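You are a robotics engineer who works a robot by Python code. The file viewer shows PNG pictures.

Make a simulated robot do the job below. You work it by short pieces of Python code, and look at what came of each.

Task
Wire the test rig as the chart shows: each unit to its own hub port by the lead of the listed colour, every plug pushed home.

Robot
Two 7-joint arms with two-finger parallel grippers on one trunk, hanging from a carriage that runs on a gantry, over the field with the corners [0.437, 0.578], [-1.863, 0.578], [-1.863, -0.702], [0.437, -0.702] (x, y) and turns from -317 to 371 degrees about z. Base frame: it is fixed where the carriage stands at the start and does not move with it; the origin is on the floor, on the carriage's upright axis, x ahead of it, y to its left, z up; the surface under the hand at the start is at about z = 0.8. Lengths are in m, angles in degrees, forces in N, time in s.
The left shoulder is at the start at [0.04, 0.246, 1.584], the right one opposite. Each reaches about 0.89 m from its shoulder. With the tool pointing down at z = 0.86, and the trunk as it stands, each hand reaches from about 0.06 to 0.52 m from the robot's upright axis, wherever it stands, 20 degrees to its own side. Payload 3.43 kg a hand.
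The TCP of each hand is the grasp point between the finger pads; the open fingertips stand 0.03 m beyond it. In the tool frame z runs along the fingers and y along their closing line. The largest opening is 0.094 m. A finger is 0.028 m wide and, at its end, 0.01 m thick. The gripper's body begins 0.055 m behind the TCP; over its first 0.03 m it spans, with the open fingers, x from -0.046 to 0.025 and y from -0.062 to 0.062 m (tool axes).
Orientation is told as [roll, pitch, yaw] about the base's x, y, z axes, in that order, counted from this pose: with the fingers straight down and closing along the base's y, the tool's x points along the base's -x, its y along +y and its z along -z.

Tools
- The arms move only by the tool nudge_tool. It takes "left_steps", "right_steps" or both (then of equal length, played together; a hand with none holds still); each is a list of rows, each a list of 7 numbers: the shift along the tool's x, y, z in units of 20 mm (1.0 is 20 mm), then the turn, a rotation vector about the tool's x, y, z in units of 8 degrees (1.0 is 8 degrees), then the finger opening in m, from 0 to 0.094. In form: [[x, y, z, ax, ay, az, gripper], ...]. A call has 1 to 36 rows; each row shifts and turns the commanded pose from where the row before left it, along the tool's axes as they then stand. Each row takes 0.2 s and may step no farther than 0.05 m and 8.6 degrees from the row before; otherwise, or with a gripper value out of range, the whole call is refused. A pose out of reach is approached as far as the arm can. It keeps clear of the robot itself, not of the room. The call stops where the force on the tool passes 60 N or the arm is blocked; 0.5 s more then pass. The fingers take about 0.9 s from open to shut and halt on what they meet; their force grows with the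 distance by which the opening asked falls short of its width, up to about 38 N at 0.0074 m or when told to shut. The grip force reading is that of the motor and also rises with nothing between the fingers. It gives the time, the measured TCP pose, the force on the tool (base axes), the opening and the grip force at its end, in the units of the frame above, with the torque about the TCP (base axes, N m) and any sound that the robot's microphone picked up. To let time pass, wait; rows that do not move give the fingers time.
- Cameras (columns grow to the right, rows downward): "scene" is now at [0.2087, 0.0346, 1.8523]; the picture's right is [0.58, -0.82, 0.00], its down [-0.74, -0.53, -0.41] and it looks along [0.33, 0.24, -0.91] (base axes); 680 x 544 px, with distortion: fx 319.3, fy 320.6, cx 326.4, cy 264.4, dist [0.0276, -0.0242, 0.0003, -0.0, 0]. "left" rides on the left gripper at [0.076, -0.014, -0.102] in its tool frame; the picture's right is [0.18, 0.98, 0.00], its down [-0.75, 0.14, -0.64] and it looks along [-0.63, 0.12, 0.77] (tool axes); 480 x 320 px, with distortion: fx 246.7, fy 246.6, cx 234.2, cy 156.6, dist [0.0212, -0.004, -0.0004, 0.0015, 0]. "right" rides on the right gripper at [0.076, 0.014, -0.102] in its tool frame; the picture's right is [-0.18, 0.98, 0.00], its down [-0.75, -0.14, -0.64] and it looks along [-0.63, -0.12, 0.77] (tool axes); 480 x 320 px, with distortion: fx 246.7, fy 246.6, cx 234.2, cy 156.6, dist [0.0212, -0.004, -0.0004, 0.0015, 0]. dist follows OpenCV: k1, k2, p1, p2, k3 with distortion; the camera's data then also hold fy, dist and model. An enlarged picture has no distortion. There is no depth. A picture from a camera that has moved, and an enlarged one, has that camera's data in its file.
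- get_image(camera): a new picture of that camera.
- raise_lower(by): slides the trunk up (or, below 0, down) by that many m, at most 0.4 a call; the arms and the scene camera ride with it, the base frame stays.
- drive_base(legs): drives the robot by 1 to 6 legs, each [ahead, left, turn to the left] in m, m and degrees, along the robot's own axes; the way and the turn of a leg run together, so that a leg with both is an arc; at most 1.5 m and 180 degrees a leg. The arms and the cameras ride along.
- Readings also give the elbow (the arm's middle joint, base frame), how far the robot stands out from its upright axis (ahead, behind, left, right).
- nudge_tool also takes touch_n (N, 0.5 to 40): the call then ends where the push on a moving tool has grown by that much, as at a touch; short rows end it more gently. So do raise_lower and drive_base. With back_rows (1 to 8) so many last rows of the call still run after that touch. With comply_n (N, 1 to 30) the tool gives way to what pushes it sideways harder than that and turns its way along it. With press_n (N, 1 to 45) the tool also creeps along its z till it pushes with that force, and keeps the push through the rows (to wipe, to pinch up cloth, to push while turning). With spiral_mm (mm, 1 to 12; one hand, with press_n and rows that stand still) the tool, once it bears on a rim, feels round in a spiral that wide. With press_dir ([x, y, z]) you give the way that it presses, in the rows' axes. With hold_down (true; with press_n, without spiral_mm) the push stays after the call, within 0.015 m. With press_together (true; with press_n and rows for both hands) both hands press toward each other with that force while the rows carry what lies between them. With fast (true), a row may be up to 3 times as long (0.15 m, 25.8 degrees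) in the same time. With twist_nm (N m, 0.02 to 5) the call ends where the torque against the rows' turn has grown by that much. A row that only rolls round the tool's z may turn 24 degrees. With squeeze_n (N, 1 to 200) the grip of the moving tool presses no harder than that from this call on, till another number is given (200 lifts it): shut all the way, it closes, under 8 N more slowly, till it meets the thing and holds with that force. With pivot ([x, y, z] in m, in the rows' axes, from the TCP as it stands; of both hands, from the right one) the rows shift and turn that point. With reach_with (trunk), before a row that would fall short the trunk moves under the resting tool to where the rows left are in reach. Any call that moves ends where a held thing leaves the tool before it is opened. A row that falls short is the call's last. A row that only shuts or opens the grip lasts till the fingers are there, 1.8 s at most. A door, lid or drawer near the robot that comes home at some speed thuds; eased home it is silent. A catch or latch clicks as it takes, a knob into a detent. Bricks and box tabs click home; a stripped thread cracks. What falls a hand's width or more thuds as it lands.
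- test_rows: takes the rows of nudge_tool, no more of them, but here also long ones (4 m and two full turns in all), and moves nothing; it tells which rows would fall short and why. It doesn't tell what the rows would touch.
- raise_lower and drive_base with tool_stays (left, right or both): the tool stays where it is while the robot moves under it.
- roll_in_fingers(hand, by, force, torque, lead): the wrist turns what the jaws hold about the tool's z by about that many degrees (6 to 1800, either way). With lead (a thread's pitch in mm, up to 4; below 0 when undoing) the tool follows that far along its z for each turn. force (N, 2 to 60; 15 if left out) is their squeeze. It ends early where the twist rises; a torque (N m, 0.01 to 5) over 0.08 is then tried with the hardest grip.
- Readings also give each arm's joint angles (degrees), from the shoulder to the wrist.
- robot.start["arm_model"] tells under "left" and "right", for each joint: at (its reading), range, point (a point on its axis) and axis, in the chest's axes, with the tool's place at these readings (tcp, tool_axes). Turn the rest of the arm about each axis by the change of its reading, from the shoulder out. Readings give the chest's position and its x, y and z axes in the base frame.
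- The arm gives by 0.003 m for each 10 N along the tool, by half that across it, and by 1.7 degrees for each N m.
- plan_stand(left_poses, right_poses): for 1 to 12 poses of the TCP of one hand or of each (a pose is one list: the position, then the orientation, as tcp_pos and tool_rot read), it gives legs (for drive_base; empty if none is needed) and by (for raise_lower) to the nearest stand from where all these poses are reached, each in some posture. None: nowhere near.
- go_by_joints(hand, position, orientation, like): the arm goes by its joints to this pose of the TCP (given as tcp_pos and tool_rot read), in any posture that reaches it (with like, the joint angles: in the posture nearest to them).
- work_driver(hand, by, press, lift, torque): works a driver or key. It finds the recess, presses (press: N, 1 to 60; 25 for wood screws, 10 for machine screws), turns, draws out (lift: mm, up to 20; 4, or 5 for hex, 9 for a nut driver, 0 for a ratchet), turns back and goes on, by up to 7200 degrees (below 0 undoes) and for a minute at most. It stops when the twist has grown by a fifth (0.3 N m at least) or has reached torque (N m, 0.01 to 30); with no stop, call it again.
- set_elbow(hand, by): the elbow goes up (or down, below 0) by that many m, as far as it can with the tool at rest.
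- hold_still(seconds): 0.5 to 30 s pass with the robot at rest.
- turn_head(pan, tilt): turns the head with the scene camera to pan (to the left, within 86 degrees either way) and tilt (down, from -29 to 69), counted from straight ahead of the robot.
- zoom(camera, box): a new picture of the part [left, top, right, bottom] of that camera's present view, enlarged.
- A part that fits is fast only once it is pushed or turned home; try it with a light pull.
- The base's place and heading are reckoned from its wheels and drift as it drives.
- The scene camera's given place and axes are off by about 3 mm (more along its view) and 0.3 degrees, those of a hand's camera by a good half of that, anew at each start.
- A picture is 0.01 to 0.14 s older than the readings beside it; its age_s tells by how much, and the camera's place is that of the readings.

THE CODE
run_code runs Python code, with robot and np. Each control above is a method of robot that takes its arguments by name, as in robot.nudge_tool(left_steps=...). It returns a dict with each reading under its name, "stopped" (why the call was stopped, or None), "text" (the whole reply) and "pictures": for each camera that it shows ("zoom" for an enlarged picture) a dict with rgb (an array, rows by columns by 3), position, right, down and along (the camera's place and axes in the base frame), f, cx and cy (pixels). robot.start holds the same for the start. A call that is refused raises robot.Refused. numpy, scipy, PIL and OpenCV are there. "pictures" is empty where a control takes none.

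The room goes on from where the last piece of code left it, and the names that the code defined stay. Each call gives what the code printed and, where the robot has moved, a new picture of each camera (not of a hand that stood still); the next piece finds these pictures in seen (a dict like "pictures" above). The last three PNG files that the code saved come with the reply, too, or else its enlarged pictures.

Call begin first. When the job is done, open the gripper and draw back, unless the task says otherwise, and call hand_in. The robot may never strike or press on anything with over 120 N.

Request:
begin()

```text
The code runs in /workdir/runs/start0.
time_s: 0.0
left_tcp_pos: [0.249, 0.3026, 1.1175]
left_tool_rot: [0.0, 0.0, -0.1]
left_wrist_force: [0.1, -0.4, 0.6]
left_moment: [-0.01, -0.01, 0.01]
left_finger_gap: 0.0939
left_finger_force: 0.0
left_joint angles: [-30.6, -1.1, 7.0, 130.2, 14.9, -100.0, -21.3]
left_elbow: [-0.1074, 0.2423, 1.2803]
right_tcp_pos: [0.4637, 0.0051, 1.1223]
right_tool_rot: [0.0, -0.1, 0.0]
right_wrist_force: [0.6, -0.2, -0.1]
right_moment: [-0.02, 0.0, -0.03]
right_finger_gap: 0.094
right_finger_force: 0.1
right_joint angles: [15.2, -9.1, -29.1, 83.9, -1.6, -101.6, 31.9]
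right_elbow: [0.1526, -0.1778, 1.269]
trunk travel left (down, up): [-0.737, 0.044]
robot x, y, heading: [-0.0004, -0.0028, -0.1]
stands out: [0.516, 0.172, 0.365, 0.312]
chest position: [0.0004, 0.0001, 1.5845]
chest axes: [[1.0, 0.0, 0.0], [0.0, 1.0, 0.0], [0.0, 0.0, 1.0]]
head pan, tilt: [35.3, 65.8]
at 0 s; pictures: scene, right, left
```

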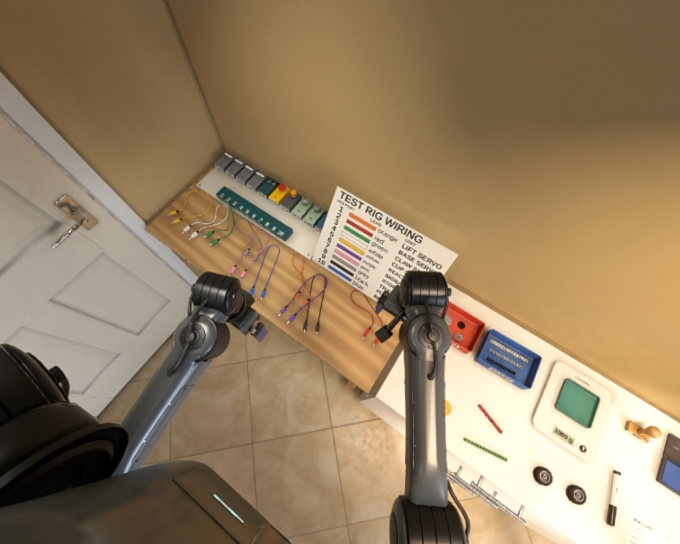

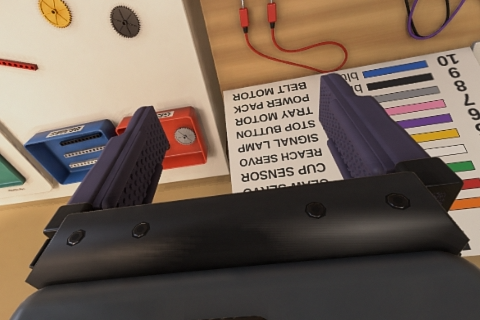

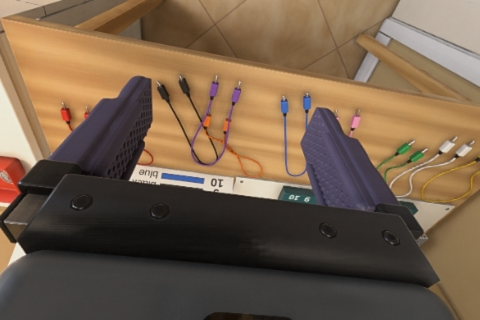

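```python
print(robot.start.keys())
print(robot.start['arm_model'])
for k,v in robot.start['pictures'].items():
    print(k,{a:b for a,b in v.items() if a!='rgb'})
r=robot.zoom(camera='scene',box=[300,170,470,320])
r=robot.zoom(camera='scene',box=[200,140,340,260])
r=robot.zoom(camera='scene',box=[150,170,400,360])
```

```text
dict_keys(['stopped', 'text', 'time_s', 'left_tcp_pos', 'left_tool_rot', 'left_wrist_force', 'left_moment', 'left_finger_gap', 'left_finger_force', 'left_joint angles', 'left_elbow', 'right_tcp_pos', 'right_tool_rot', 'right_wrist_force', 'right_moment', 'right_finger_gap', 'right_finger_force', 'right_joint angles', 'right_elbow', 'trunk travel left (down, up)', 'robot x, y, heading', 'stands out', 'chest position', 'chest axes', 'head pan, tilt', 'pictures', 'arm_model'])
{'left': {'at': [-30.55, -1.13, 6.98, 130.19, 14.9, -100.05, -21.27], 'range': [[-66.0, 170.0], [-23.0, 147.0], [-147.0, 147.0], [2.0, 144.0], [-84.0, 84.0], [-115.0, 115.0], [-172.0, 172.0]], 'point': [[0.04, 0.1732, 0.0], [0.04, 0.2462, 0.0], [-0.0117, 0.2442, -0.0875], [-0.1055, 0.2433, -0.3075], [0.177, 0.2751, -0.2906], [0.2487, 0.3031, -0.277], [0.2487, 0.3031, -0.332]], 'axis': [[0.0, -1.0, 0.0], [0.8612, 0.0, -0.5083], [0.5082, 0.0198, 0.861], [0.1147, -0.9924, -0.0449], [-0.1626, -0.0633, 0.9847], [0.3628, -0.9319, 0.0], [0.0, 0.0, 1.0]], 'slides': [False, False, False, False, False, False, False], 'tcp': [0.2487, 0.3031, -0.467], 'tool_axes': [[-1.0, -0.0001, 0.0], [-0.0001, 1.0, 0.0], [0.0, 0.0, -1.0]]}, 'right': {'at': [15.2, -9.06, -29.08, 83.94, -1.56, -101.58, 31.87], 'range': [[-66.0, 170.0], [-23.0, 147.0], [-147.0, 147.0], [2.0, 144.0], [-84.0, 84.0], [-115.0, 115.0], [-172.0, 172.0]], 'point': [[0.04, -0.1732, 0.0], [0.04, -0.2462, 0.0], [0.0663, -0.2302, -0.0968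], [0.1535, -0.1778, -0.3134], [0.3983, -0.0347, -0.2872], [0.4633, 0.0057, -0.2715], [0.4633, 0.0057, -0.3265]], 'axis': [[0.0, -1.0, 0.0], [-0.965, 0.0, -0.2622], [0.2589, 0.1576, -0.953], [0.5051, -0.863, -0.0055], [0.1705, 0.106, -0.9796], [0.528, -0.8493, 0.0], [0.0, 0.0, -1.0]], 'slides': [False, False, False, False, False, False, False], 'tcp': [0.4633, 0.0057, -0.4615], 'tool_axes': [[-1.0, 0.0, 0.0], [0.0, 1.0, 0.0], [0.0, 0.0, -1.0]]}}
scene {'position': array([0.2087, 0.0346, 1.8523]), 'right': array([ 0.5783, -0.8158,  0.    ]), 'down': array([-0.7443, -0.5276, -0.4095]), 'along': array([ 0.3341,  0.2368, -0.9123]), 'f': 319.3, 'cx': 326.4, 'cy': 264.4, 'fy': 320.6, 'dist': array([ 0.0276, -0.0242,  0.0003, -0.    ,  0.    ]), 'model': 'radial', 'age_s': 0.03}
right {'position': array([0.3867, 0.0209, 1.2249]), 'right': array([ 0.1854,  0.9826, -0.0013]), 'down': array([ 0.7537, -0.1413,  0.6419]), 'along': array([ 0.6306, -0.1199, -0.7668]), 'f': 246.7, 'cx': 234.2, 'cy': 156.6, 'fy': 246.6, 'dist': array([ 0.0212, -0.004 , -0.0004,  0.0015,  0.    ]), 'model': 'radial', 'age_s': 0.033}
left {'position': array([0.1715, 0.2884, 1.2199]), 'right': array([-0.185 ,  0.9827, -0.0028]), 'down': array([0.7537, 0.1437, 0.6413]), 'along': array([ 0.6307,  0.1166, -0.7673]), 'f': 246.7, 'cx': 234.2, 'cy': 156.6, 'fy': 246.6, 'dist': array([ 0.0212, -0.004 , -0.0004,  0.0015,  0.    ]), 'model': 'radial', 'age_s': 0.05}
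at 0 s; pictures: 002_zoom.png, 003_zoom.png, 004_zoom.png
```

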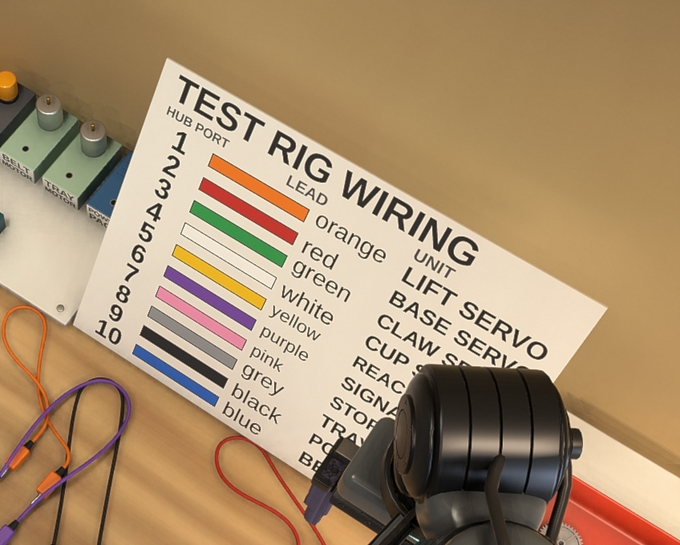

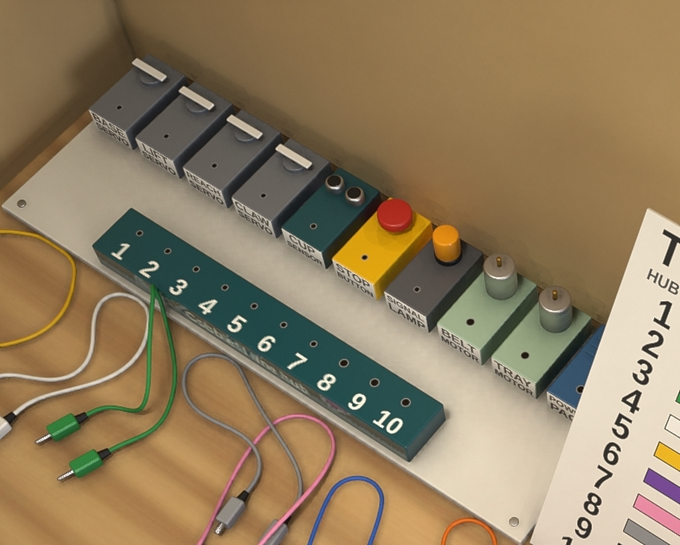

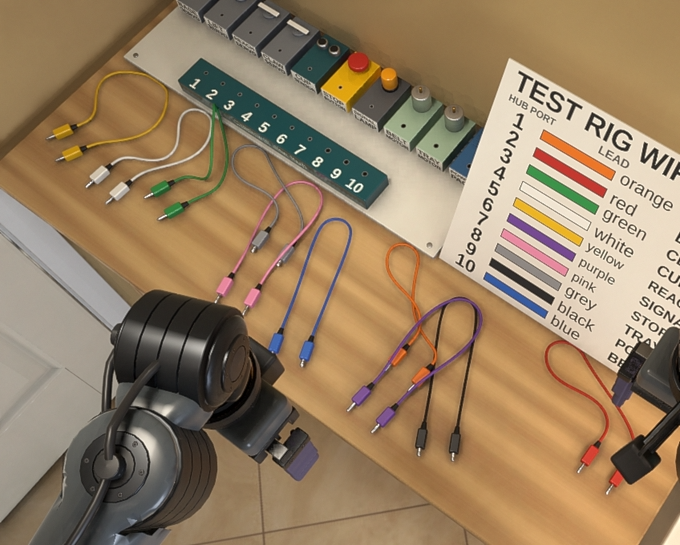

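```python
import cv2, time
from PIL import Image, ImageDraw
from scipy.spatial.transform import Rotation as Rot
np.set_printoptions(precision=4,suppress=True,linewidth=160)
R0=np.diag([-1.,1,-1])
def rpy2R(rpy): return Rot.from_euler('xyz',rpy,degrees=True).as_matrix()@R0
def R2rpy(R): return Rot.from_matrix(R@R0.T).as_euler('xyz',degrees=True)
def Kd(p):
    K=np.array([[p['f'],0,p['cx']],[0,p.get('fy',p['f']),p['cy']],[0,0,1.]])
    d=np.array(p.get('dist',np.zeros(5)),float) if p.get('dist',None) is not None else np.zeros(5)
    return K,d
def camR(p):
    M=np.array([p['right'],p['down'],p['along']]).T
    u,s,vt=np.linalg.svd(M); return u@vt
def ray(p,uv):
    K,d=Kd(p)
    x=cv2.undistortPoints(np.array(uv,float).reshape(-1,1,2),K,d).reshape(-1,2)
    v=np.c_[x,np.ones(len(x))]@camR(p).T
    v/=np.linalg.norm(v,axis=1)[:,None]
    return v if np.ndim(uv)>1 else v[0]
def onz(p,uv,z):
    v=ray(p,uv); o=np.array(p['position'])
    t=(z-o[2])/v[...,2]
    return o+v*np.asarray(t)[...,None]
def proj(p,X):
    K,d=Kd(p); X=np.array(X,float)
    Y=(X.reshape(-1,3)-p['position'])@camR(p)
    uv=cv2.projectPoints(Y,np.zeros(3),np.zeros(3),K,d)[0].reshape(-1,2)
    return uv if X.ndim>1 else uv[0]
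def tri(obs):
    A=np.zeros((3,3));b=np.zeros(3)
    for p,uv in obs:
        v=ray(p,uv);M=np.eye(3)-np.outer(v,v);A+=M;b+=M@p['position']
    X=np.linalg.solve(A,b)
    return X,[np.round(proj(p,X)-uv,1) for p,uv in obs]
S0=robot.start['pictures']
for n,uv,z in [('desk corner L front',(146,228),.8),('desk R front',(368,392),.8),('desk back L',(222,152),.8),('hub1',(228,188),.83),('hub10',(283,228),.83),('base servo',(224,162),.84),('power',(319,226),.84),('chart top L',(337,186),1.0),('chart bot L',(313,259),.8),('yellow',(170,213),.8),('red',(367,333),.8)]:
    print(n,onz(S0['scene'],uv,z))
print(tri([(S0['scene'],(367,333)),(S0['right'],(272,13))]))
print(tri([(S0['scene'],(251,292)),(S0['left'],(307,102))]))
print(tri([(S0['scene'],(305,329)),(S0['left'],(184,86))]))
z=robot.zoom(camera='right',box=[220,40,480,220])
print({a:b for a,b in z['pictures']['zoom'].items() if a!='rgb'}, z['pictures']['zoom']['rgb'].shape)
```

```text
desk corner L front [0.3223 0.9512 0.8   ]
desk R front [ 0.3205 -0.0419  0.8   ]
desk back L [0.7635 0.9734 0.8   ]
hub1 [0.6267 0.8031 0.83  ]
hub10 [0.6101 0.5157 0.83  ]
base servo [0.7085 0.8955 0.84  ]
power [0.6893 0.4085 0.84  ]
chart top L [0.7701 0.3899 1.    ]
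chart bot L [0.5834 0.3599 0.8   ]
yellow [0.4213 0.9271 0.8   ]
red [0.4703 0.0562 0.8   ]
(array([0.4581, 0.056 , 0.8544]), [array([-0. , -0.5]), array([-0.8, -1. ])])
(array([0.3557, 0.4562, 0.8114]), [array([0., 0.]), array([0., 0.])])
(array([0.3643, 0.2319, 0.8089]), [array([-0.2, -1.2]), array([-1.5, -2. ])])
{'position': array([0.3867, 0.0209, 1.2249]), 'right': array([ 0.1854,  0.9826, -0.0013]), 'down': array([ 0.7537, -0.1413,  0.6419]), 'along': array([ 0.6306, -0.1199, -0.7668]), 'f': 440.0, 'cx': 42.5, 'cy': 206.9, 'age_s': 0.033} (320, 480, 3)
at 0 s; pictures: 005_zoom.png
```

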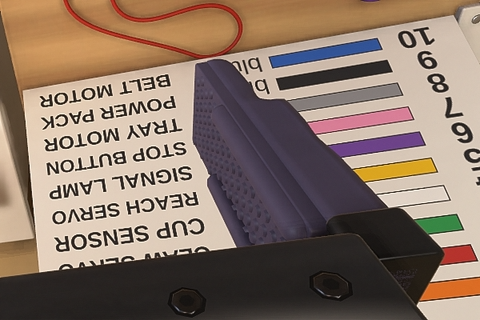

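```python
def save(img,name):
    Image.fromarray(np.asarray(img).astype(np.uint8)).save(name)
r=robot.turn_head(pan=80,tilt=45)
H1=robot.get_image(camera='scene')['pictures']['scene']
save(H1['rgb'],'a.png')
r=robot.turn_head(pan=0,tilt=69)
H2=robot.get_image(camera='scene')['pictures']['scene']
save(H2['rgb'],'b.png')
r=robot.turn_head(pan=55,tilt=55)
print(r['text'])
```

```text
time_s: 5.1
left_tcp_pos: [0.249, 0.3026, 1.1175]
left_tool_rot: [0.0, 0.0, -0.1]
left_wrist_force: [-0.7, 0.1, 0.0]
left_moment: [0.03, -0.03, -0.02]
left_finger_gap: 0.0939
left_finger_force: 0.1
left_joint angles: [-30.6, -1.1, 7.0, 130.2, 14.9, -100.0, -21.3]
left_elbow: [-0.1074, 0.2423, 1.2803]
right_tcp_pos: [0.4637, 0.0051, 1.1223]
right_tool_rot: [0.0, -0.1, 0.0]
right_wrist_force: [-0.4, -0.3, 0.5]
right_moment: [0.0, -0.01, -0.01]
right_finger_gap: 0.094
right_finger_force: 0.0
right_joint angles: [15.2, -9.1, -29.1, 83.9, -1.6, -101.6, 31.9]
right_elbow: [0.1526, -0.1778, 1.269]
trunk travel left (down, up): [-0.737, 0.044]
robot x, y, heading: [-0.0004, -0.0028, -0.1]
stands out: [0.516, 0.172, 0.365, 0.312]
chest position: [0.0004, 0.0001, 1.5845]
chest axes: [[1.0, 0.0, 0.0], [0.0, 1.0, 0.0], [0.0, 0.0, 1.0]]
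head pan, tilt: [54.9, 55.0]
at 5 s; pictures: scene, a.png, b.png
```

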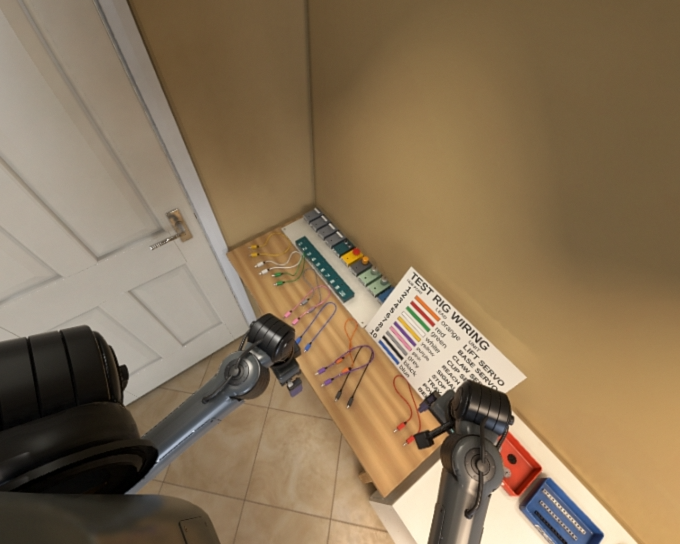

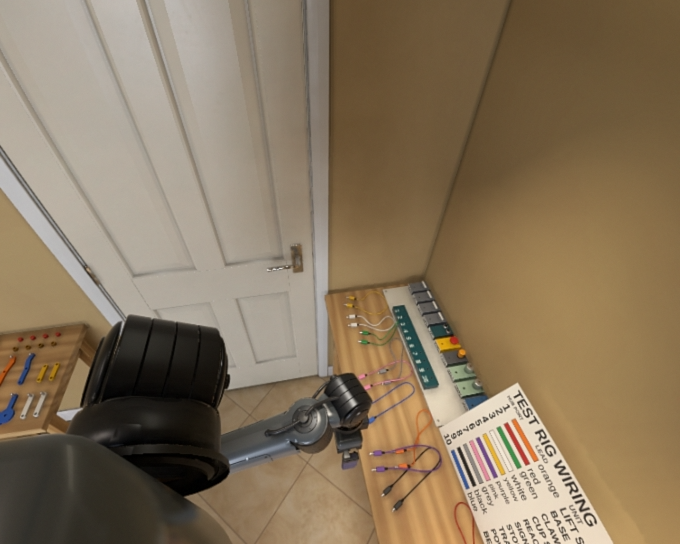

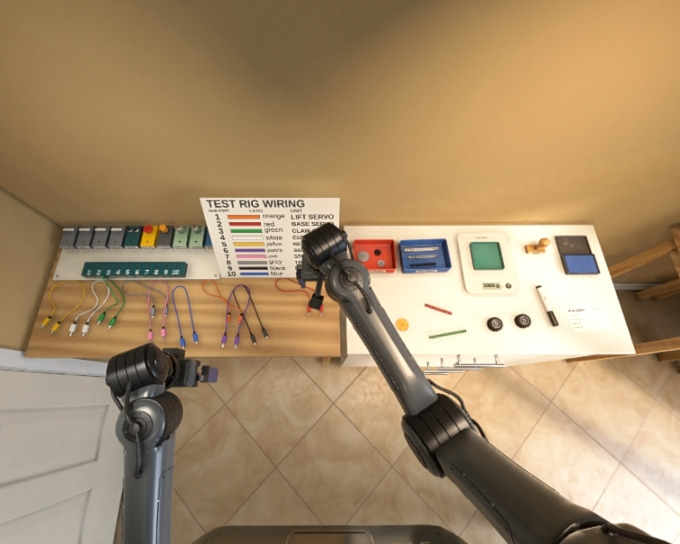

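```python
H3=seen['scene']
print('door floor',onz(H1,(290,379),0),onz(H1,(235,389),0), onz(H1,(322,375),0))
print('handle',tri([(H1,(267,269)),(S0['scene'],(53,245)),(H3,(151,248))]))
print('desk corner',tri([(H1,(326,294)),(S0['scene'],(146,228)),(H3,(227,252)),(H2,(24,356))]))
print('wall corner',onz(H1,(424,279),.8),onz(H2,(59,226),.8))
print('chart TL',tri([(H1,(517,384)),(S0['scene'],(337,186)),(H3,(413,267)),(H2,(199,198))]))
print('chart TR',tri([(S0['scene'],(459,254)),(H3,(526,377)),(H2,(340,198))]))
print('chart BL',onz(H2,(221,279),.8))
import inspect
print([m for m in dir(robot) if not m.startswith('_')])
r=robot.hold_still(seconds=0.5); print(r.keys())
```

```text
door floor [0.1087 0.9937 0.    ] [-0.2197  0.9897  0.    ] [ 0.3053  0.9848 -0.    ]
handle (array([0.0977, 0.9689, 0.9879]), [array([0.4, 0.1]), array([0.2, 0.8]), array([-0.4, -0.6])])
desk corner (array([0.3211, 0.941 , 0.818 ]), [array([-0.5,  0.9]), array([-0.9, -0.9]), array([-0.5,  0.7]), array([ 0.2, -1.8])])
wall corner [0.7812 0.9702 0.8   ] [0.7777 0.9811 0.8   ]
chart TL (array([0.7043, 0.3469, 1.1009]), [array([0.8, 0.7]), array([ 0.4, -0. ]), array([-1.7,  0.1]), array([-0.1, -0.8])])
chart TR (array([ 0.7532, -0.0413,  1.0279]), [array([-0.7,  0.7]), array([0.1, 0.5]), array([-0.1, -1.1])])
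chart BL [0.5718 0.3638 0.8   ]
['Refused', 'start']
dict_keys(['stopped', 'text', 'time_s', 'left_tcp_pos', 'left_tool_rot', 'left_wrist_force', 'left_mean force', 'left_moment', 'left_finger_gap', 'left_finger_force', 'left_joint angles', 'left_elbow', 'right_tcp_pos', 'right_tool_rot', 'right_wrist_force', 'right_mean force', 'right_moment', 'right_finger_gap', 'right_finger_force', 'right_joint angles', 'right_elbow', 'trunk travel left (down, up)', 'robot x, y, heading', 'stands out', 'chest position', 'chest axes', 'head pan, tilt', 'pictures'])
at 6 s; pictures: scene
```

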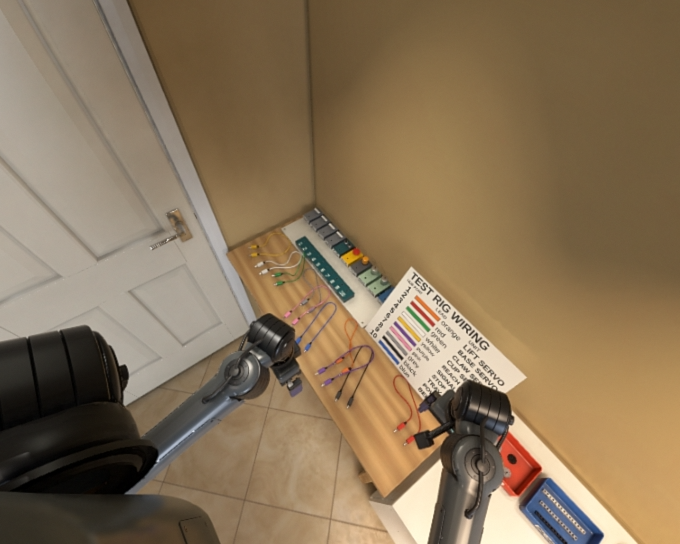

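```python
ST={'r':r}
def upd(r):
    if 'left_tcp_pos' in r: ST['r']=r
    return r
def pose(h):
    r=ST['r']; return np.array(r[h+'_tcp_pos'],float), rpy2R(r[h+'_tool_rot'])
GR={'left':0.094,'right':0.094}
def brief(r=None,hs=('left','right')):
    r=r or ST['r']
    for h in hs:
        print(h,'p',np.array(r[h+'_tcp_pos']),'rot',r[h+'_tool_rot'],'F',r.get(h+'_mean force',r[h+'_wrist_force']),'M',r[h+'_moment'],'gap',r[h+'_finger_gap'],r[h+'_finger_force'],'q',r[h+'_joint angles'],'elb',r[h+'_elbow'])
    print('  base',r['robot x, y, heading'],'chest',r['chest position'],'t',r['time_s'],'STOP:',r['stopped'])
    ex=[k for k in r if k not in BASEKEYS]
    for k in ex: print('  ',k,r[k])
BASEKEYS=set(r.keys())
def mkrows(p,R,way,g,step=0.03,ang=7.0,nmin=1):
    rows=[]
    for (p1,R1) in way:
        p1=np.array(p1,float)
        w=Rot.from_matrix(R.T@R1).as_rotvec()
        n=int(max(nmin,np.ceil(np.linalg.norm(p1-p)/step),np.ceil(np.degrees(np.linalg.norm(w))/ang)))
        dp=(p1-p)/n; dR=Rot.from_rotvec(w/n).as_matrix()
        for i in range(n):
            rows.append([float(a) for a in (*(R.T@dp/0.02),*(np.degrees(w/n)/8),g)])
            R=R@dR; p=p+dp
    return rows
def run(h,rows,**kw):
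    for i in range(0,len(rows),36):
        r=upd(robot.nudge_tool(**{h+'_steps':rows[i:i+36]},**kw))
        if r['stopped']: print('STOPPED',r['stopped']); break
    return r
def move(h,p1=None,R1=None,g=None,step=0.03,ang=7.0,nmin=1,**kw):
    p,R=pose(h)
    if g is not None: GR[h]=g
    return run(h,mkrows(p,R,[(p if p1 is None else p1,R if R1 is None else R1)],GR[h],step,ang,nmin),**kw)
def path(h,way,g=None,step=0.03,ang=7.0,**kw):
    p,R=pose(h)
    if g is not None: GR[h]=g
    return run(h,mkrows(p,R,way,GR[h],step,ang),**kw)
def test(h,way):
    p,R=pose(h)
    return robot.test_rows(**{h+'_steps':mkrows(p,R,way,GR[h],0.1,20)})['text']
def grip(h,g,**kw):
    GR[h]=g
    return upd(robot.nudge_tool(**{h+'_steps':[[0,0,0,0,0,0,g]]},**kw))
def pic(c): return robot.get_image(camera=c)['pictures'][c]
def zoom(c,box): return robot.zoom(camera=c,box=[float(b) for b in box])['pictures']['zoom']
print(test('right',[([0.35,-0.2,1.12],rpy2R([0,0,0]))]))
r=move('right',[0.35,-0.2,1.12],rpy2R([0,0,0]))
print(r['text'])
print(test('right',[([0.35,-0.2,1.12],rpy2R([0,0,90])),([0.35,-0.2,1.12],rpy2R([0,0,150]))]))
print(test('right',[([0.35,-0.2,1.12],rpy2R([0,0,-90])),([0.35,-0.2,1.12],rpy2R([0,0,-150]))]))
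```

```text
right hand would fall short: row 3 (row 3: the arm would meet the robot's body; short by 0.019 m and 0.0 degrees; another posture of the arm reaches the last pose; with reach_with the robot looks for a place from which the rows are in reach)
time_s: 7.5
left_tcp_pos: [0.2491, 0.3026, 1.1174]
left_tool_rot: [0.0, 0.0, -0.1]
left_wrist_force: [0.2, -0.3, 0.3]
left_moment: [0.0, -0.01, -0.01]
left_finger_gap: 0.0939
left_finger_force: 0.1
left_joint angles: [-30.5, -1.2, 7.0, 130.1, 14.9, -100.0, -21.3]
left_elbow: [-0.1074, 0.2423, 1.2803]
right_tcp_pos: [0.3626, -0.1767, 1.1227]
right_tool_rot: [0.1, -0.1, 0.0]
right_wrist_force: [-0.8, 1.3, -0.8]
right_moment: [0.0, -0.05, -0.04]
right_finger_gap: 0.094
right_finger_force: 0.1
right_joint angles: [-9.8, -0.3, -9.3, 115.3, -6.5, -105.7, 15.3]
right_elbow: [0.012, -0.2381, 1.2444]
right hand out of reach, approached as far as the arm can: row 8 (row 8: the arm would meet the robot's body; short by 0.027 m and 0.0 degrees)
right joints allow a turn about the tool's z of: [190.0, 0.0]
trunk travel left (down, up): [-0.737, 0.044]
robot x, y, heading: [-0.0004, -0.0028, -0.1]
stands out: [0.41, 0.172, 0.365, 0.304]
chest position: [0.0005, 0.0001, 1.5847]
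chest axes: [[1.0, 0.0, 0.0001], [0.0, 1.0, 0.0], [-0.0001, 0.0, 1.0]]
head pan, tilt: [54.9, 55.0]
right hand would fall short: row 1, 2, 3, 4, 5, 6, 7, 8, 9 (row 1: the arm would meet the robot's body; short by 0.005 m and 18.0 degrees; another posture of the arm reaches the last pose; with reach_with the robot looks for a place from which the rows are in reach)
every row is in reach
at 8 s; pictures: scene, right
```

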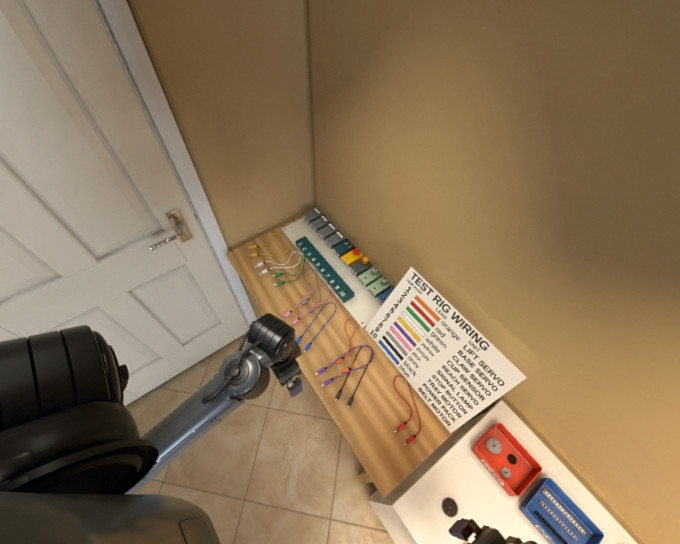

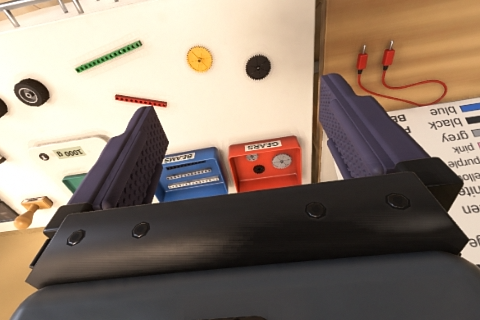

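```python
robot.turn_head(pan=15,tilt=62)
p=pic('scene'); c=proj(p,[0.67,0.16,0.9])
z=zoom('scene',[c[0]-90,c[1]-72,c[0]+90,c[1]+72]); save(z['rgb'],'a.png')
r=path('right',[([0.4,-0.17,1.12],rpy2R([0,0,-90])),([0.4,-0.17,1.12],rpy2R([0,0,-170])),([0.4,-0.17,1.12],rpy2R([0,-30,-170]))])
brief()
```

```text
left p [0.249  0.3027 1.1174] rot [0.0, 0.0, -0.1] F [-0.5, 0.4, 0.9] M [-0.01, 0.02, 0.01] gap 0.0939 0.0 q [-30.6, -1.1, 7.0, 130.1, 14.9, -100.0, -21.3] elb [-0.1052, 0.2429, 1.2746]
right p [ 0.3997 -0.1678  1.1157] rot [-0.1, -10.8, -170.2] F [-0.5, 0.3, -0.1] M [0.0, 0.01, 0.01] gap 0.094 0.1 q [4.2, 4.7, -19.9, 100.8, 18.3, -115.0, 171.8] elb [0.0942, -0.264, 1.2512]
  base [-0.0004, -0.0028, -0.1] chest [0.0004, 0.0001, 1.5847] t 15.0 STOP: None
   right hand out of reach, approached as far as the arm can row 28 (row 28: joint 6, 7 at its end (1 is at the shoulder); short by 0.001 m and 6.0 degrees)
   right joints allow a turn about the tool's z of [0.0, -160.0]
at 15 s; pictures: scene, right, a.png
```

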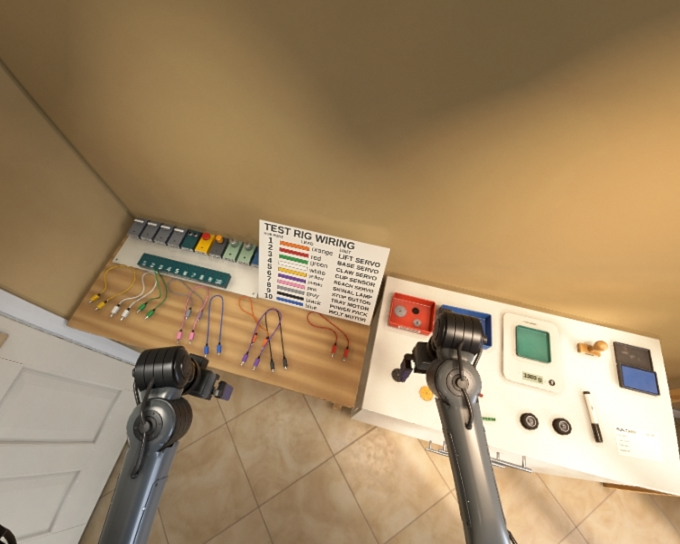

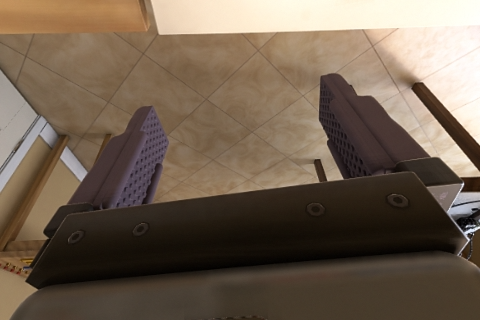

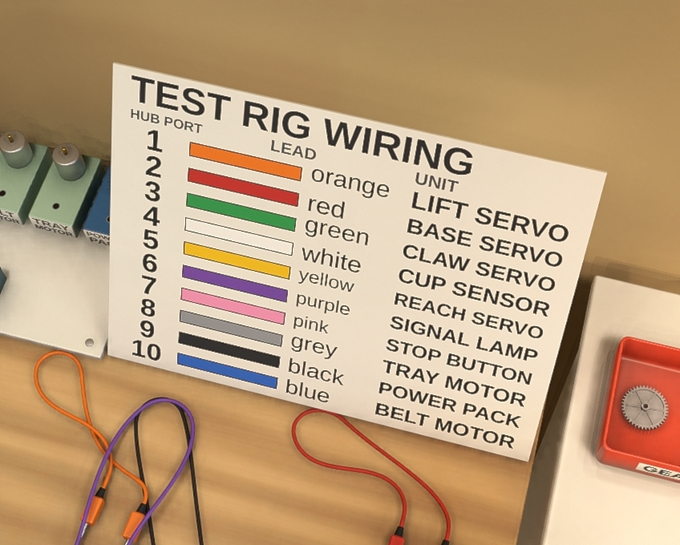

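```python
r=path('right',[([0.4,-0.17,1.15],rpy2R([0,0,-90])),([0.42,-0.1,1.2],rpy2R([0,0,0]))])
w=[([0.42,0.05,1.35],rpy2R([75,0,0]))]
print(test('right',w))
r=path('right',w,g=0.012)
robot.turn_head(pan=0,tilt=66)
brief()
p=pic('scene'); c=proj(p,pose('right')[0]+[0,-0.08,0])
z=zoom('scene',[c[0]-125,c[1]-100,c[0]+125,c[1]+100])
def overlay_tool(z,h,name,yy=0.0):
    P,R=pose(h); im=np.ascontiguousarray(z['rgb']).copy()
    for x in np.arange(-0.06,0.121,0.02):
        for zz in np.arange(-0.2,0.041,0.02):
            u=proj(z,P+R@[x,yy,zz]); col=(0,255,0) if abs(x)<1e-6 or abs(zz)<1e-6 else (255,255,0)
            cv2.circle(im,(int(round(u[0])),int(round(u[1]))),1,col,-1)
    save(im,name)
overlay_tool(z,'right','a.png')
Zg=z; Pg=pose('right')
```

```text
right hand would fall short: row 1, 2, 3, 4 (row 1: the arm would meet the robot's body; short by 0.01 m and 3.0 degrees; another posture of the arm reaches the last pose; with reach_with the robot looks for a place from which the rows are in reach)
left p [0.2489 0.3026 1.1175] rot [0.0, 0.0, -0.1] F [-0.7, 0.9, -0.1] M [0.01, 0.0, 0.01] gap 0.0939 0.0 q [-30.6, -1.1, 7.0, 130.2, 14.9, -100.1, -21.2] elb [-0.1065, 0.2441, 1.2752]
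right p [ 0.4141 -0.0858  1.2185] rot [15.6, 2.6, -20.0] F [0.6, -0.6, -0.5] M [-0.01, 0.0, -0.01] gap 0.0123 0.1 q [1.1, -10.9, -13.3, 116.3, 10.2, -113.8, 24.4] elb [0.0758, -0.1754, 1.2505]
  base [-0.0004, -0.0028, -0.1] chest [0.0003, 0.0001, 1.5841] t 21.3 STOP: None
   right hand out of reach, approached as far as the arm can row 3 (row 3: the arm would meet the robot's body; short by 0.011 m and 3.0 degrees)
   right joints allow a turn about the tool's z of [150.0, 0.0]
at 23 s; pictures: scene, right, a.png
```

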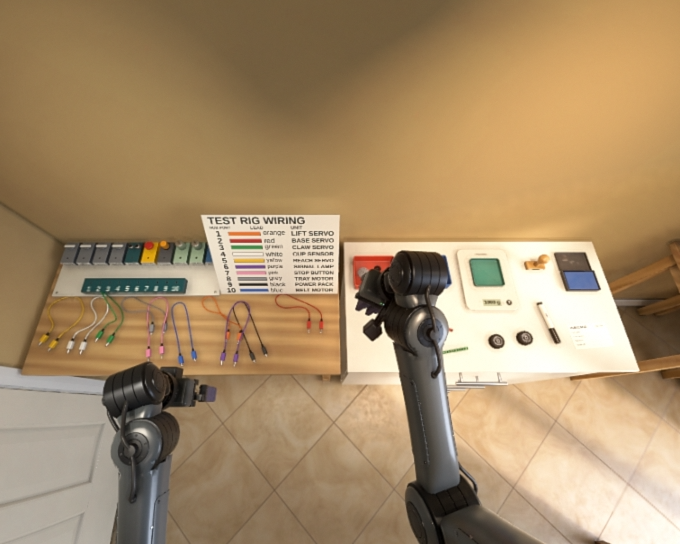

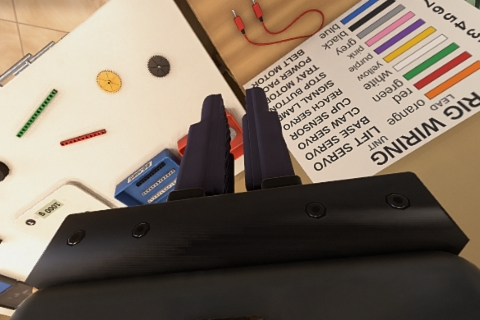

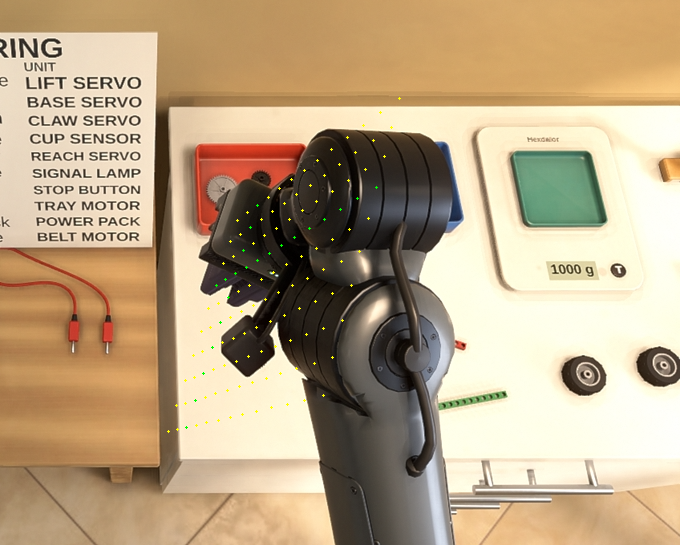

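```python
def gbj(h,p,R,like=None):
    kw={} if like is None else {'like':[float(a) for a in like]}
    return upd(robot.go_by_joints(hand=h,position=[float(a) for a in p],orientation=[float(a) for a in R2rpy(R)],**kw))
def RZY(z,y):
    z=np.array(z,float);z/=np.linalg.norm(z);y=np.array(y,float);y=y-z*(y@z);y/=np.linalg.norm(y)
    return np.c_[np.cross(y,z),y,z]
try:
    r=gbj('right',[0.42,0.08,1.4],RZY([0,1,0],[-0.3,0,1]))
except robot.Refused as e: print(e)
brief()
p=pic('scene'); c=proj(p,pose('right')[0]+[0,-0.08,0])
z=zoom('scene',[c[0]-125,c[1]-100,c[0]+125,c[1]+100])
overlay_tool(z,'right','a.png')
Zg=z; Pg=pose('right')
```

```text
left p [0.249  0.3026 1.1177] rot [0.0, 0.0, -0.1] F [0.7, 0.0, 0.1] M [0.03, -0.01, 0.01] gap 0.0939 0.1 q [-30.6, -1.2, 7.0, 130.3, 14.7, -100.1, -21.2] elb [-0.1048, 0.2427, 1.28]
right p [0.419  0.0799 1.4005] rot [90.1, -16.8, 0.1] F [0.3, -0.1, 0.4] M [0.02, 0.0, 0.0] gap 0.0123 0.1 q [93.1, 31.2, -130.5, 110.7, 35.2, 14.9, 152.6] elb [0.3437, -0.3996, 1.5765]
  base [-0.0004, -0.0028, -0.1] chest [0.0004, 0.0001, 1.5843] t 26.6 STOP: None
at 27 s; pictures: scene, right, a.png
```

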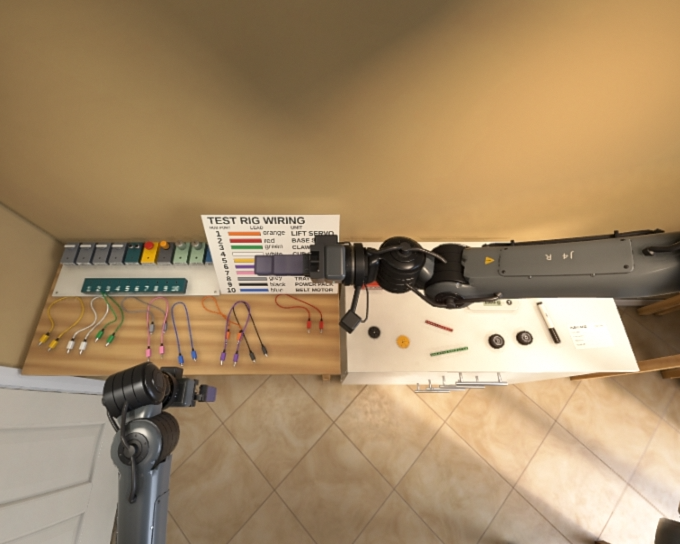

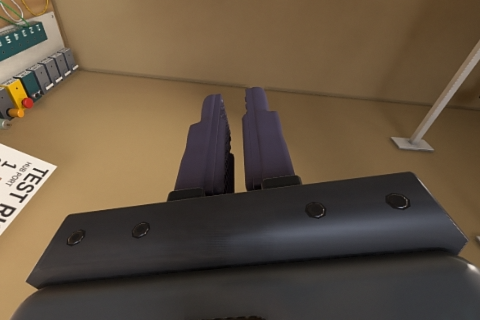

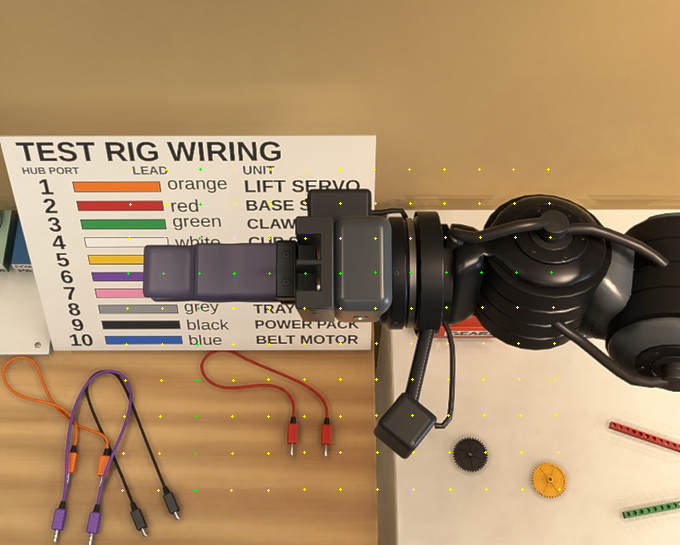

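```python
from scipy.optimize import least_squares
AM=robot.start['arm_model']
def fk(h,q,full=False):
    m=AM[h]; R=np.eye(3); t=np.zeros(3); pts=[]
    for i in range(7):
        a=np.array(m['axis'][i]);a=a/np.linalg.norm(a); c=np.array(m['point'][i])
        pts.append(R@c+t)
        Ri=Rot.from_rotvec(a*np.radians(q[i]-m['at'][i])).as_matrix()
        t=R@(c-Ri@c)+t; R=R@Ri
    p=R@np.array(m['tcp'])+t; Rt=R@np.array(m['tool_axes']).T
    return (p,Rt,np.array(pts)) if full else (p,Rt)
def chest(r=None):
    r=r or ST['r']; return np.array(r['chest position']),np.array(r['chest axes']).T
c,Rc=chest(); p,R=fk('right',ST['r']['right_joint angles']); print(c+Rc@p,R2rpy(Rc@R))
def ik(h,p,R,c,head=0,q0=None,w=0.002):
    Rc=Rot.from_euler('z',head,degrees=True).as_matrix()
    pl=Rc.T@(np.array(p)-c); Rl=Rc.T@R
    rg=np.array(AM[h]['range']); q0=np.array(q0 if q0 is not None else [10,15,0,70,0,-40,0.],float)
    def f(q):
        a,b=fk(h,q); return np.r_[(a-pl)*100,Rot.from_matrix(b@Rl.T).as_rotvec()*20,(q-q0)*w]
    s=least_squares(f,np.clip(q0,rg[:,0]+1,rg[:,1]-1),bounds=(rg[:,0],rg[:,1]))
    a,b,pts=fk(h,s.x,True)
    return s.x.round(0),round(float(np.linalg.norm(a-pl)),4),round(float(np.degrees(Rot.from_matrix(b@Rl.T).magnitude())),1),(c+Rc@pts[3]).round(2)
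for cx in (0.2,0.3,0.38):
  for cz in (1.5,1.58):
    c=np.array([cx,0.45,cz]); print(c)
    for nm,p,R in [('pick45',[0.42,0.6,0.845],rpy2R([0,45,0])),('pick55',[0.43,0.6,0.84],rpy2R([0,55,0])),('hub',[0.6,0.6,0.89],rpy2R([0,-35,0])),('unit',[0.68,0.9,0.89],rpy2R([0,-35,0])),('unit',[0.68,0.41,0.89],rpy2R([0,-35,0]))]:
        print('  ',nm,ik('left',p,R,c))
print(rpy2R([0,45,0]))
for q in ([-50,10,0,130,0,-60,0],[-40,10,0,135,0,-80,0],[-60,10,0,120,0,-20,0]):
    p,R,pts=fk('right',q,True); print(q,p,R2rpy(R),pts[3],pts[5])
```

```text
[0.4201 0.0804 1.4011] [ 90.1654 -16.8063   0.0753]
[0.2  0.45 1.5 ]
   pick45 (array([  -4.,   -6.,   -8.,   68.,    4., -109.,    7.]), 0.0, 0.0, array([0.25, 0.66, 1.16]))
   pick55 (array([   5.,   -7.,   -5.,   52.,    3., -112.,    6.]), 0.0, 0.0, array([0.3 , 0.65, 1.17]))
   hub (array([-18.,   1., -19.,  92.,  19., -40.,  -0.]), 0.0, 0.0, array([0.17, 0.69, 1.17]))
   unit (array([ -2.,  17.,  17.,  72., -29., -34.,  12.]), 0.0, 0.0, array([0.26, 0.8 , 1.18]))
   unit (array([  5., -20., -29.,  58.,  36., -32.,  -3.]), 0.0, 0.0, array([0.29, 0.57, 1.19]))
[0.2  0.45 1.58]
   pick45 (array([  9.,  -7.,  -5.,  36.,   3., -90.,   6.]), 0.0, 0.0, array([0.32, 0.65, 1.25]))
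   pick55 (array([ 23.,  -7.,  -2.,  10.,  -0., -85.,   8.]), 0.0123, 3.3, array([0.4 , 0.65, 1.28]))
   hub (array([-12.,  -3., -14.,  73.,  14., -26.,   1.]), 0.0, 0.0, array([0.2 , 0.67, 1.24]))
   unit (array([  6.,  17.,  11.,  48., -22., -19.,   6.]), 0.0, 0.0, array([0.3 , 0.8 , 1.26]))
   unit (array([ 19., -23., -25.,  23.,  28., -15.,  12.]), 0.0, 0.0, array([0.37, 0.55, 1.3 ]))
[0.3  0.45 1.5 ]
   pick45 (array([ -20.,   -4.,  -11.,   81.,    5., -107.,    7.]), 0.0, 0.0, array([0.25, 0.67, 1.17]))
   pick55 (array([ -12.,   -6.,   -8.,   69.,    4., -113.,    6.]), 0.0, 0.0, array([0.3 , 0.66, 1.16]))
   hub (array([-33.,   2., -20., 102.,  22., -33.,  -2.]), 0.0, 0.0, array([0.18, 0.7 , 1.2 ]))
   unit (array([-19.,  17.,  20.,  86., -31., -30.,  18.]), 0.0, 0.0, array([0.26, 0.8 , 1.19]))
   unit (array([-12., -18., -34.,  74.,  42., -29.,  -9.]), 0.0, 0.0, array([0.3 , 0.58, 1.18]))
[0.3  0.45 1.58]
   pick45 (array([-10.,  -6.,  -8.,  57.,   3., -93.,   7.]), 0.0, 0.0, array([0.31, 0.66, 1.24]))
   pick55 (array([  2.,  -7.,  -5.,  37.,   3., -94.,   6.]), 0.0, 0.0, array([0.38, 0.65, 1.25]))
   hub (array([-27.,  -1., -16.,  83.,  16., -22.,   1.]), 0.0, 0.0, array([0.22, 0.68, 1.26]))
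   unit (array([-12.,  17.,  14.,  66., -23., -19.,  11.]), 0.0, 0.0, array([0.3 , 0.8 , 1.26]))
   unit (array([ -5., -22., -24.,  51.,  33., -15.,  -3.]), 0.0, 0.0, array([0.34, 0.56, 1.27]))
[0.38 0.45 1.5 ]
   pick45 (array([ -31.,   -2.,  -13.,   88.,    5., -103.,    8.]), 0.0, 0.0, array([0.27, 0.68, 1.19]))
   pick55 (array([ -24.,   -5.,  -10.,   78.,    5., -110.,    7.]), 0.0, 0.0, array([0.31, 0.66, 1.18]))
   hub (array([-44.,   3., -22., 106.,  23., -26.,  -3.]), 0.0, 0.0, array([0.21, 0.7 , 1.24]))
   unit (array([-32.,  16.,  23.,  93., -30., -25.,  19.]), 0.0, 0.0, array([0.27, 0.8 , 1.21]))
   unit (array([-24., -16., -37.,  81.,  44., -24., -12.]), 0.0, 0.0, array([0.31, 0.58, 1.2 ]))
[0.38 0.45 1.58]
   pick45 (array([-21.,  -5., -10.,  65.,   4., -90.,   7.]), 0.0, 0.0, array([0.33, 0.66, 1.25]))
   pick55 (array([-12.,  -6.,  -7.,  51.,   3., -94.,   6.]), 0.0, 0.0, array([0.38, 0.66, 1.24]))
   hub (array([-37.,  -0., -18.,  87.,  17., -16.,   1.]), 0.0, 0.0, array([0.24, 0.69, 1.29]))
   unit (array([-24.,  17.,  16.,  74., -23., -15.,  13.]), 0.0, 0.0, array([0.31, 0.8 , 1.28]))
   unit (array([-17., -20., -28.,  61.,  35., -12.,  -5.]), 0.0, 0.0, array([0.35, 0.57, 1.27]))
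[[-0.7071  0.     -0.7071]
 [ 0.      1.      0.    ]
 [ 0.7071  0.     -0.7071]]
[-50, 10, 0, 130, 0, -60, 0] [ 0.2181 -0.2802 -0.5119] [ -6.7963 -19.4363   9.9593] [-0.1955 -0.305  -0.2385] [ 0.1523 -0.2689 -0.334 ]
[-40, 10, 0, 135, 0, -80, 0] [ 0.26   -0.2835 -0.4604] [ -7.8925 -14.4302   8.4408] [-0.1505 -0.305  -0.2757] [ 0.2097 -0.2646 -0.2781]
[-60, 10, 0, 120, 0, -20, 0] [ 0.1835 -0.2727 -0.5486] [ -6.4545 -39.4375  12.7881] [-0.2333 -0.305  -0.1939] [ 0.0618 -0.2784 -0.4028]
at 27 s; pictures: none, as the robot has not moved
```

```python
def goq(h,q):
    c,Rc=chest(); p,R=fk(h,q); return gbj(h,c+Rc@p,Rc@R,like=q)
try:
    r=gbj('right',[0.38,-0.25,1.25],rpy2R([0,-40,0]),like=[0,15,0,110,0,-60,0]); brief(hs=['right'])
    r=goq('right',[-55,12,0,138,0,-45,0]); brief(hs=['right'])
except robot.Refused as e: print(e)
r=upd(robot.drive_base(legs=[[0.12,0.45,0]])); print(r['text'])
r=upd(robot.turn_head(pan=20,tilt=69))
```

```text
right p [ 0.379  -0.2504  1.2499] rot [-0.1, -39.8, 0.0] F [-0.3, 0.1, 0.0] M [0.0, -0.01, 0.0] gap 0.0123 0.1 q [-25.7, -4.7, 4.2, 141.9, -7.9, -76.2, 1.6] elb [-0.0781, -0.2206, 1.2646]
  base [-0.0004, -0.0028, -0.1] chest [0.0004, -0.0002, 1.584] t 31.6 STOP: None
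right p [ 0.254  -0.2631  1.14  ] rot [-8.6, -37.3, 14.8] F [0.1, -0.3, 0.5] M [0.02, -0.01, 0.02] gap 0.0123 0.0 q [-55.1, 12.1, -0.2, 138.0, 0.6, -44.7, -0.1] elb [-0.2158, -0.3141, 1.368]
  base [-0.0004, -0.0028, -0.1] chest [0.0005, 0.0001, 1.5842] t 33.3 STOP: None
time_s: 36.3
left_tcp_pos: [0.3687, 0.7578, 1.1173]
left_tool_rot: [0.0, 0.0, -0.1]
left_wrist_force: [0.3, 0.1, 0.2]
left_moment: [-0.02, 0.03, 0.01]
left_finger_gap: 0.0939
left_finger_force: 0.0
left_joint angles: [-30.5, -1.0, 6.9, 130.2, 15.1, -100.1, -21.3]
left_elbow: [0.0129, 0.7001, 1.2748]
right_tcp_pos: [0.3743, 0.192, 1.1397]
right_tool_rot: [-8.5, -37.3, 14.8]
right_wrist_force: [0.2, 0.1, 0.3]
right_moment: [-0.01, 0.05, -0.01]
right_finger_gap: 0.0123
right_finger_force: 0.1
right_joint angles: [-55.0, 12.1, -0.2, 138.0, 0.4, -44.8, 0.1]
right_elbow: [-0.0925, 0.137, 1.3652]
trunk travel left (down, up): [-0.737, 0.044]
robot x, y, heading: [0.1212, 0.4535, -0.1]
stands out: [0.299, 0.287, 0.365, 0.378]
chest position: [0.1198, 0.456, 1.5831]
chest axes: [[1.0, 0.0, 0.0], [0.0, 1.0, 0.0001], [0.0, -0.0001, 1.0]]
head pan, tilt: [-0.1, 66.0]
at 38 s; pictures: scene, right, left
```

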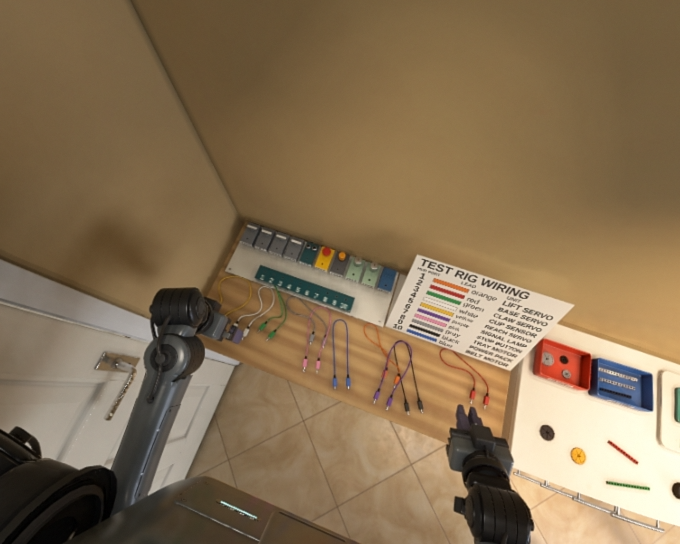

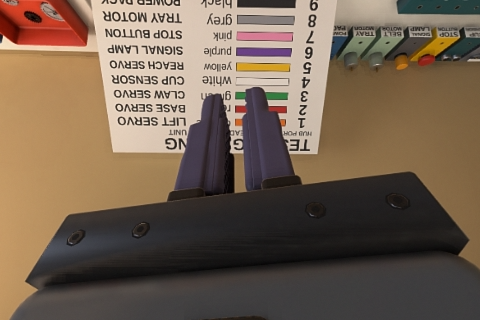

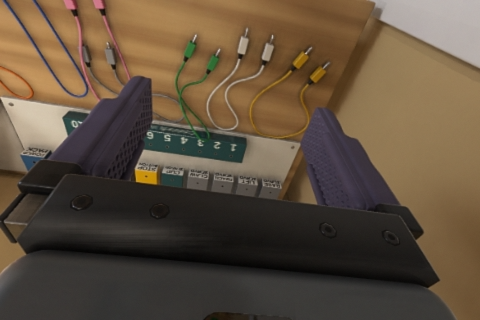

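```python
def zat(cam,X,half,p=None):
    p=p or pic(cam); c=proj(p,X); H,W=p['rgb'].shape[:2]
    hw=half; hh=half*H/W
    cx=np.clip(c[0],hw,W-hw); cy=np.clip(c[1],hh,H-hh)
    return zoom(cam,[cx-hw,cy-hh,cx+hw,cy+hh])
robot.turn_head(pan=0,tilt=69)
p=pic('scene')
A1=zat('scene',[0.66,0.78,0.83],57,p); A2=zat('scene',[0.66,0.52,0.83],57,p)
save(A1['rgb'],'a.png'); save(A2['rgb'],'b.png')
r=upd(robot.drive_base(legs=[[0.18,0,0]])); brief()
```

```text
left p [0.3735 0.7582 1.1168] rot [0.0, 0.0, -0.1] F [0.0, -0.7, -0.1] M [-0.03, -0.04, -0.01] gap 0.0939 0.0 q [-30.6, -1.0, 6.9, 130.2, 15.1, -100.1, -21.3] elb [0.0199, 0.6972, 1.2775]
right p [0.3794 0.1921 1.1402] rot [-8.5, -37.3, 14.8] F [0.2, -0.6, -0.1] M [-0.01, 0.03, -0.06] gap 0.0123 0.0 q [-55.0, 12.2, -0.2, 138.0, 0.4, -44.8, 0.1] elb [-0.0888, 0.137, 1.3686]
  base [0.1262, 0.4559, 0.1] chest [0.1247, 0.4543, 1.5853] t 41.1 STOP: stopped in leg 1: the robot was blocked (the scanner: something stands in the base's way); the commanded pose is now the measured one
   stops so far 1
   stopped in leg 1 the robot was blocked (the scanner: something stands in the base's way); the commanded pose is now the measured one
at 41 s; pictures: scene, right, left, a.png, b.png
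```

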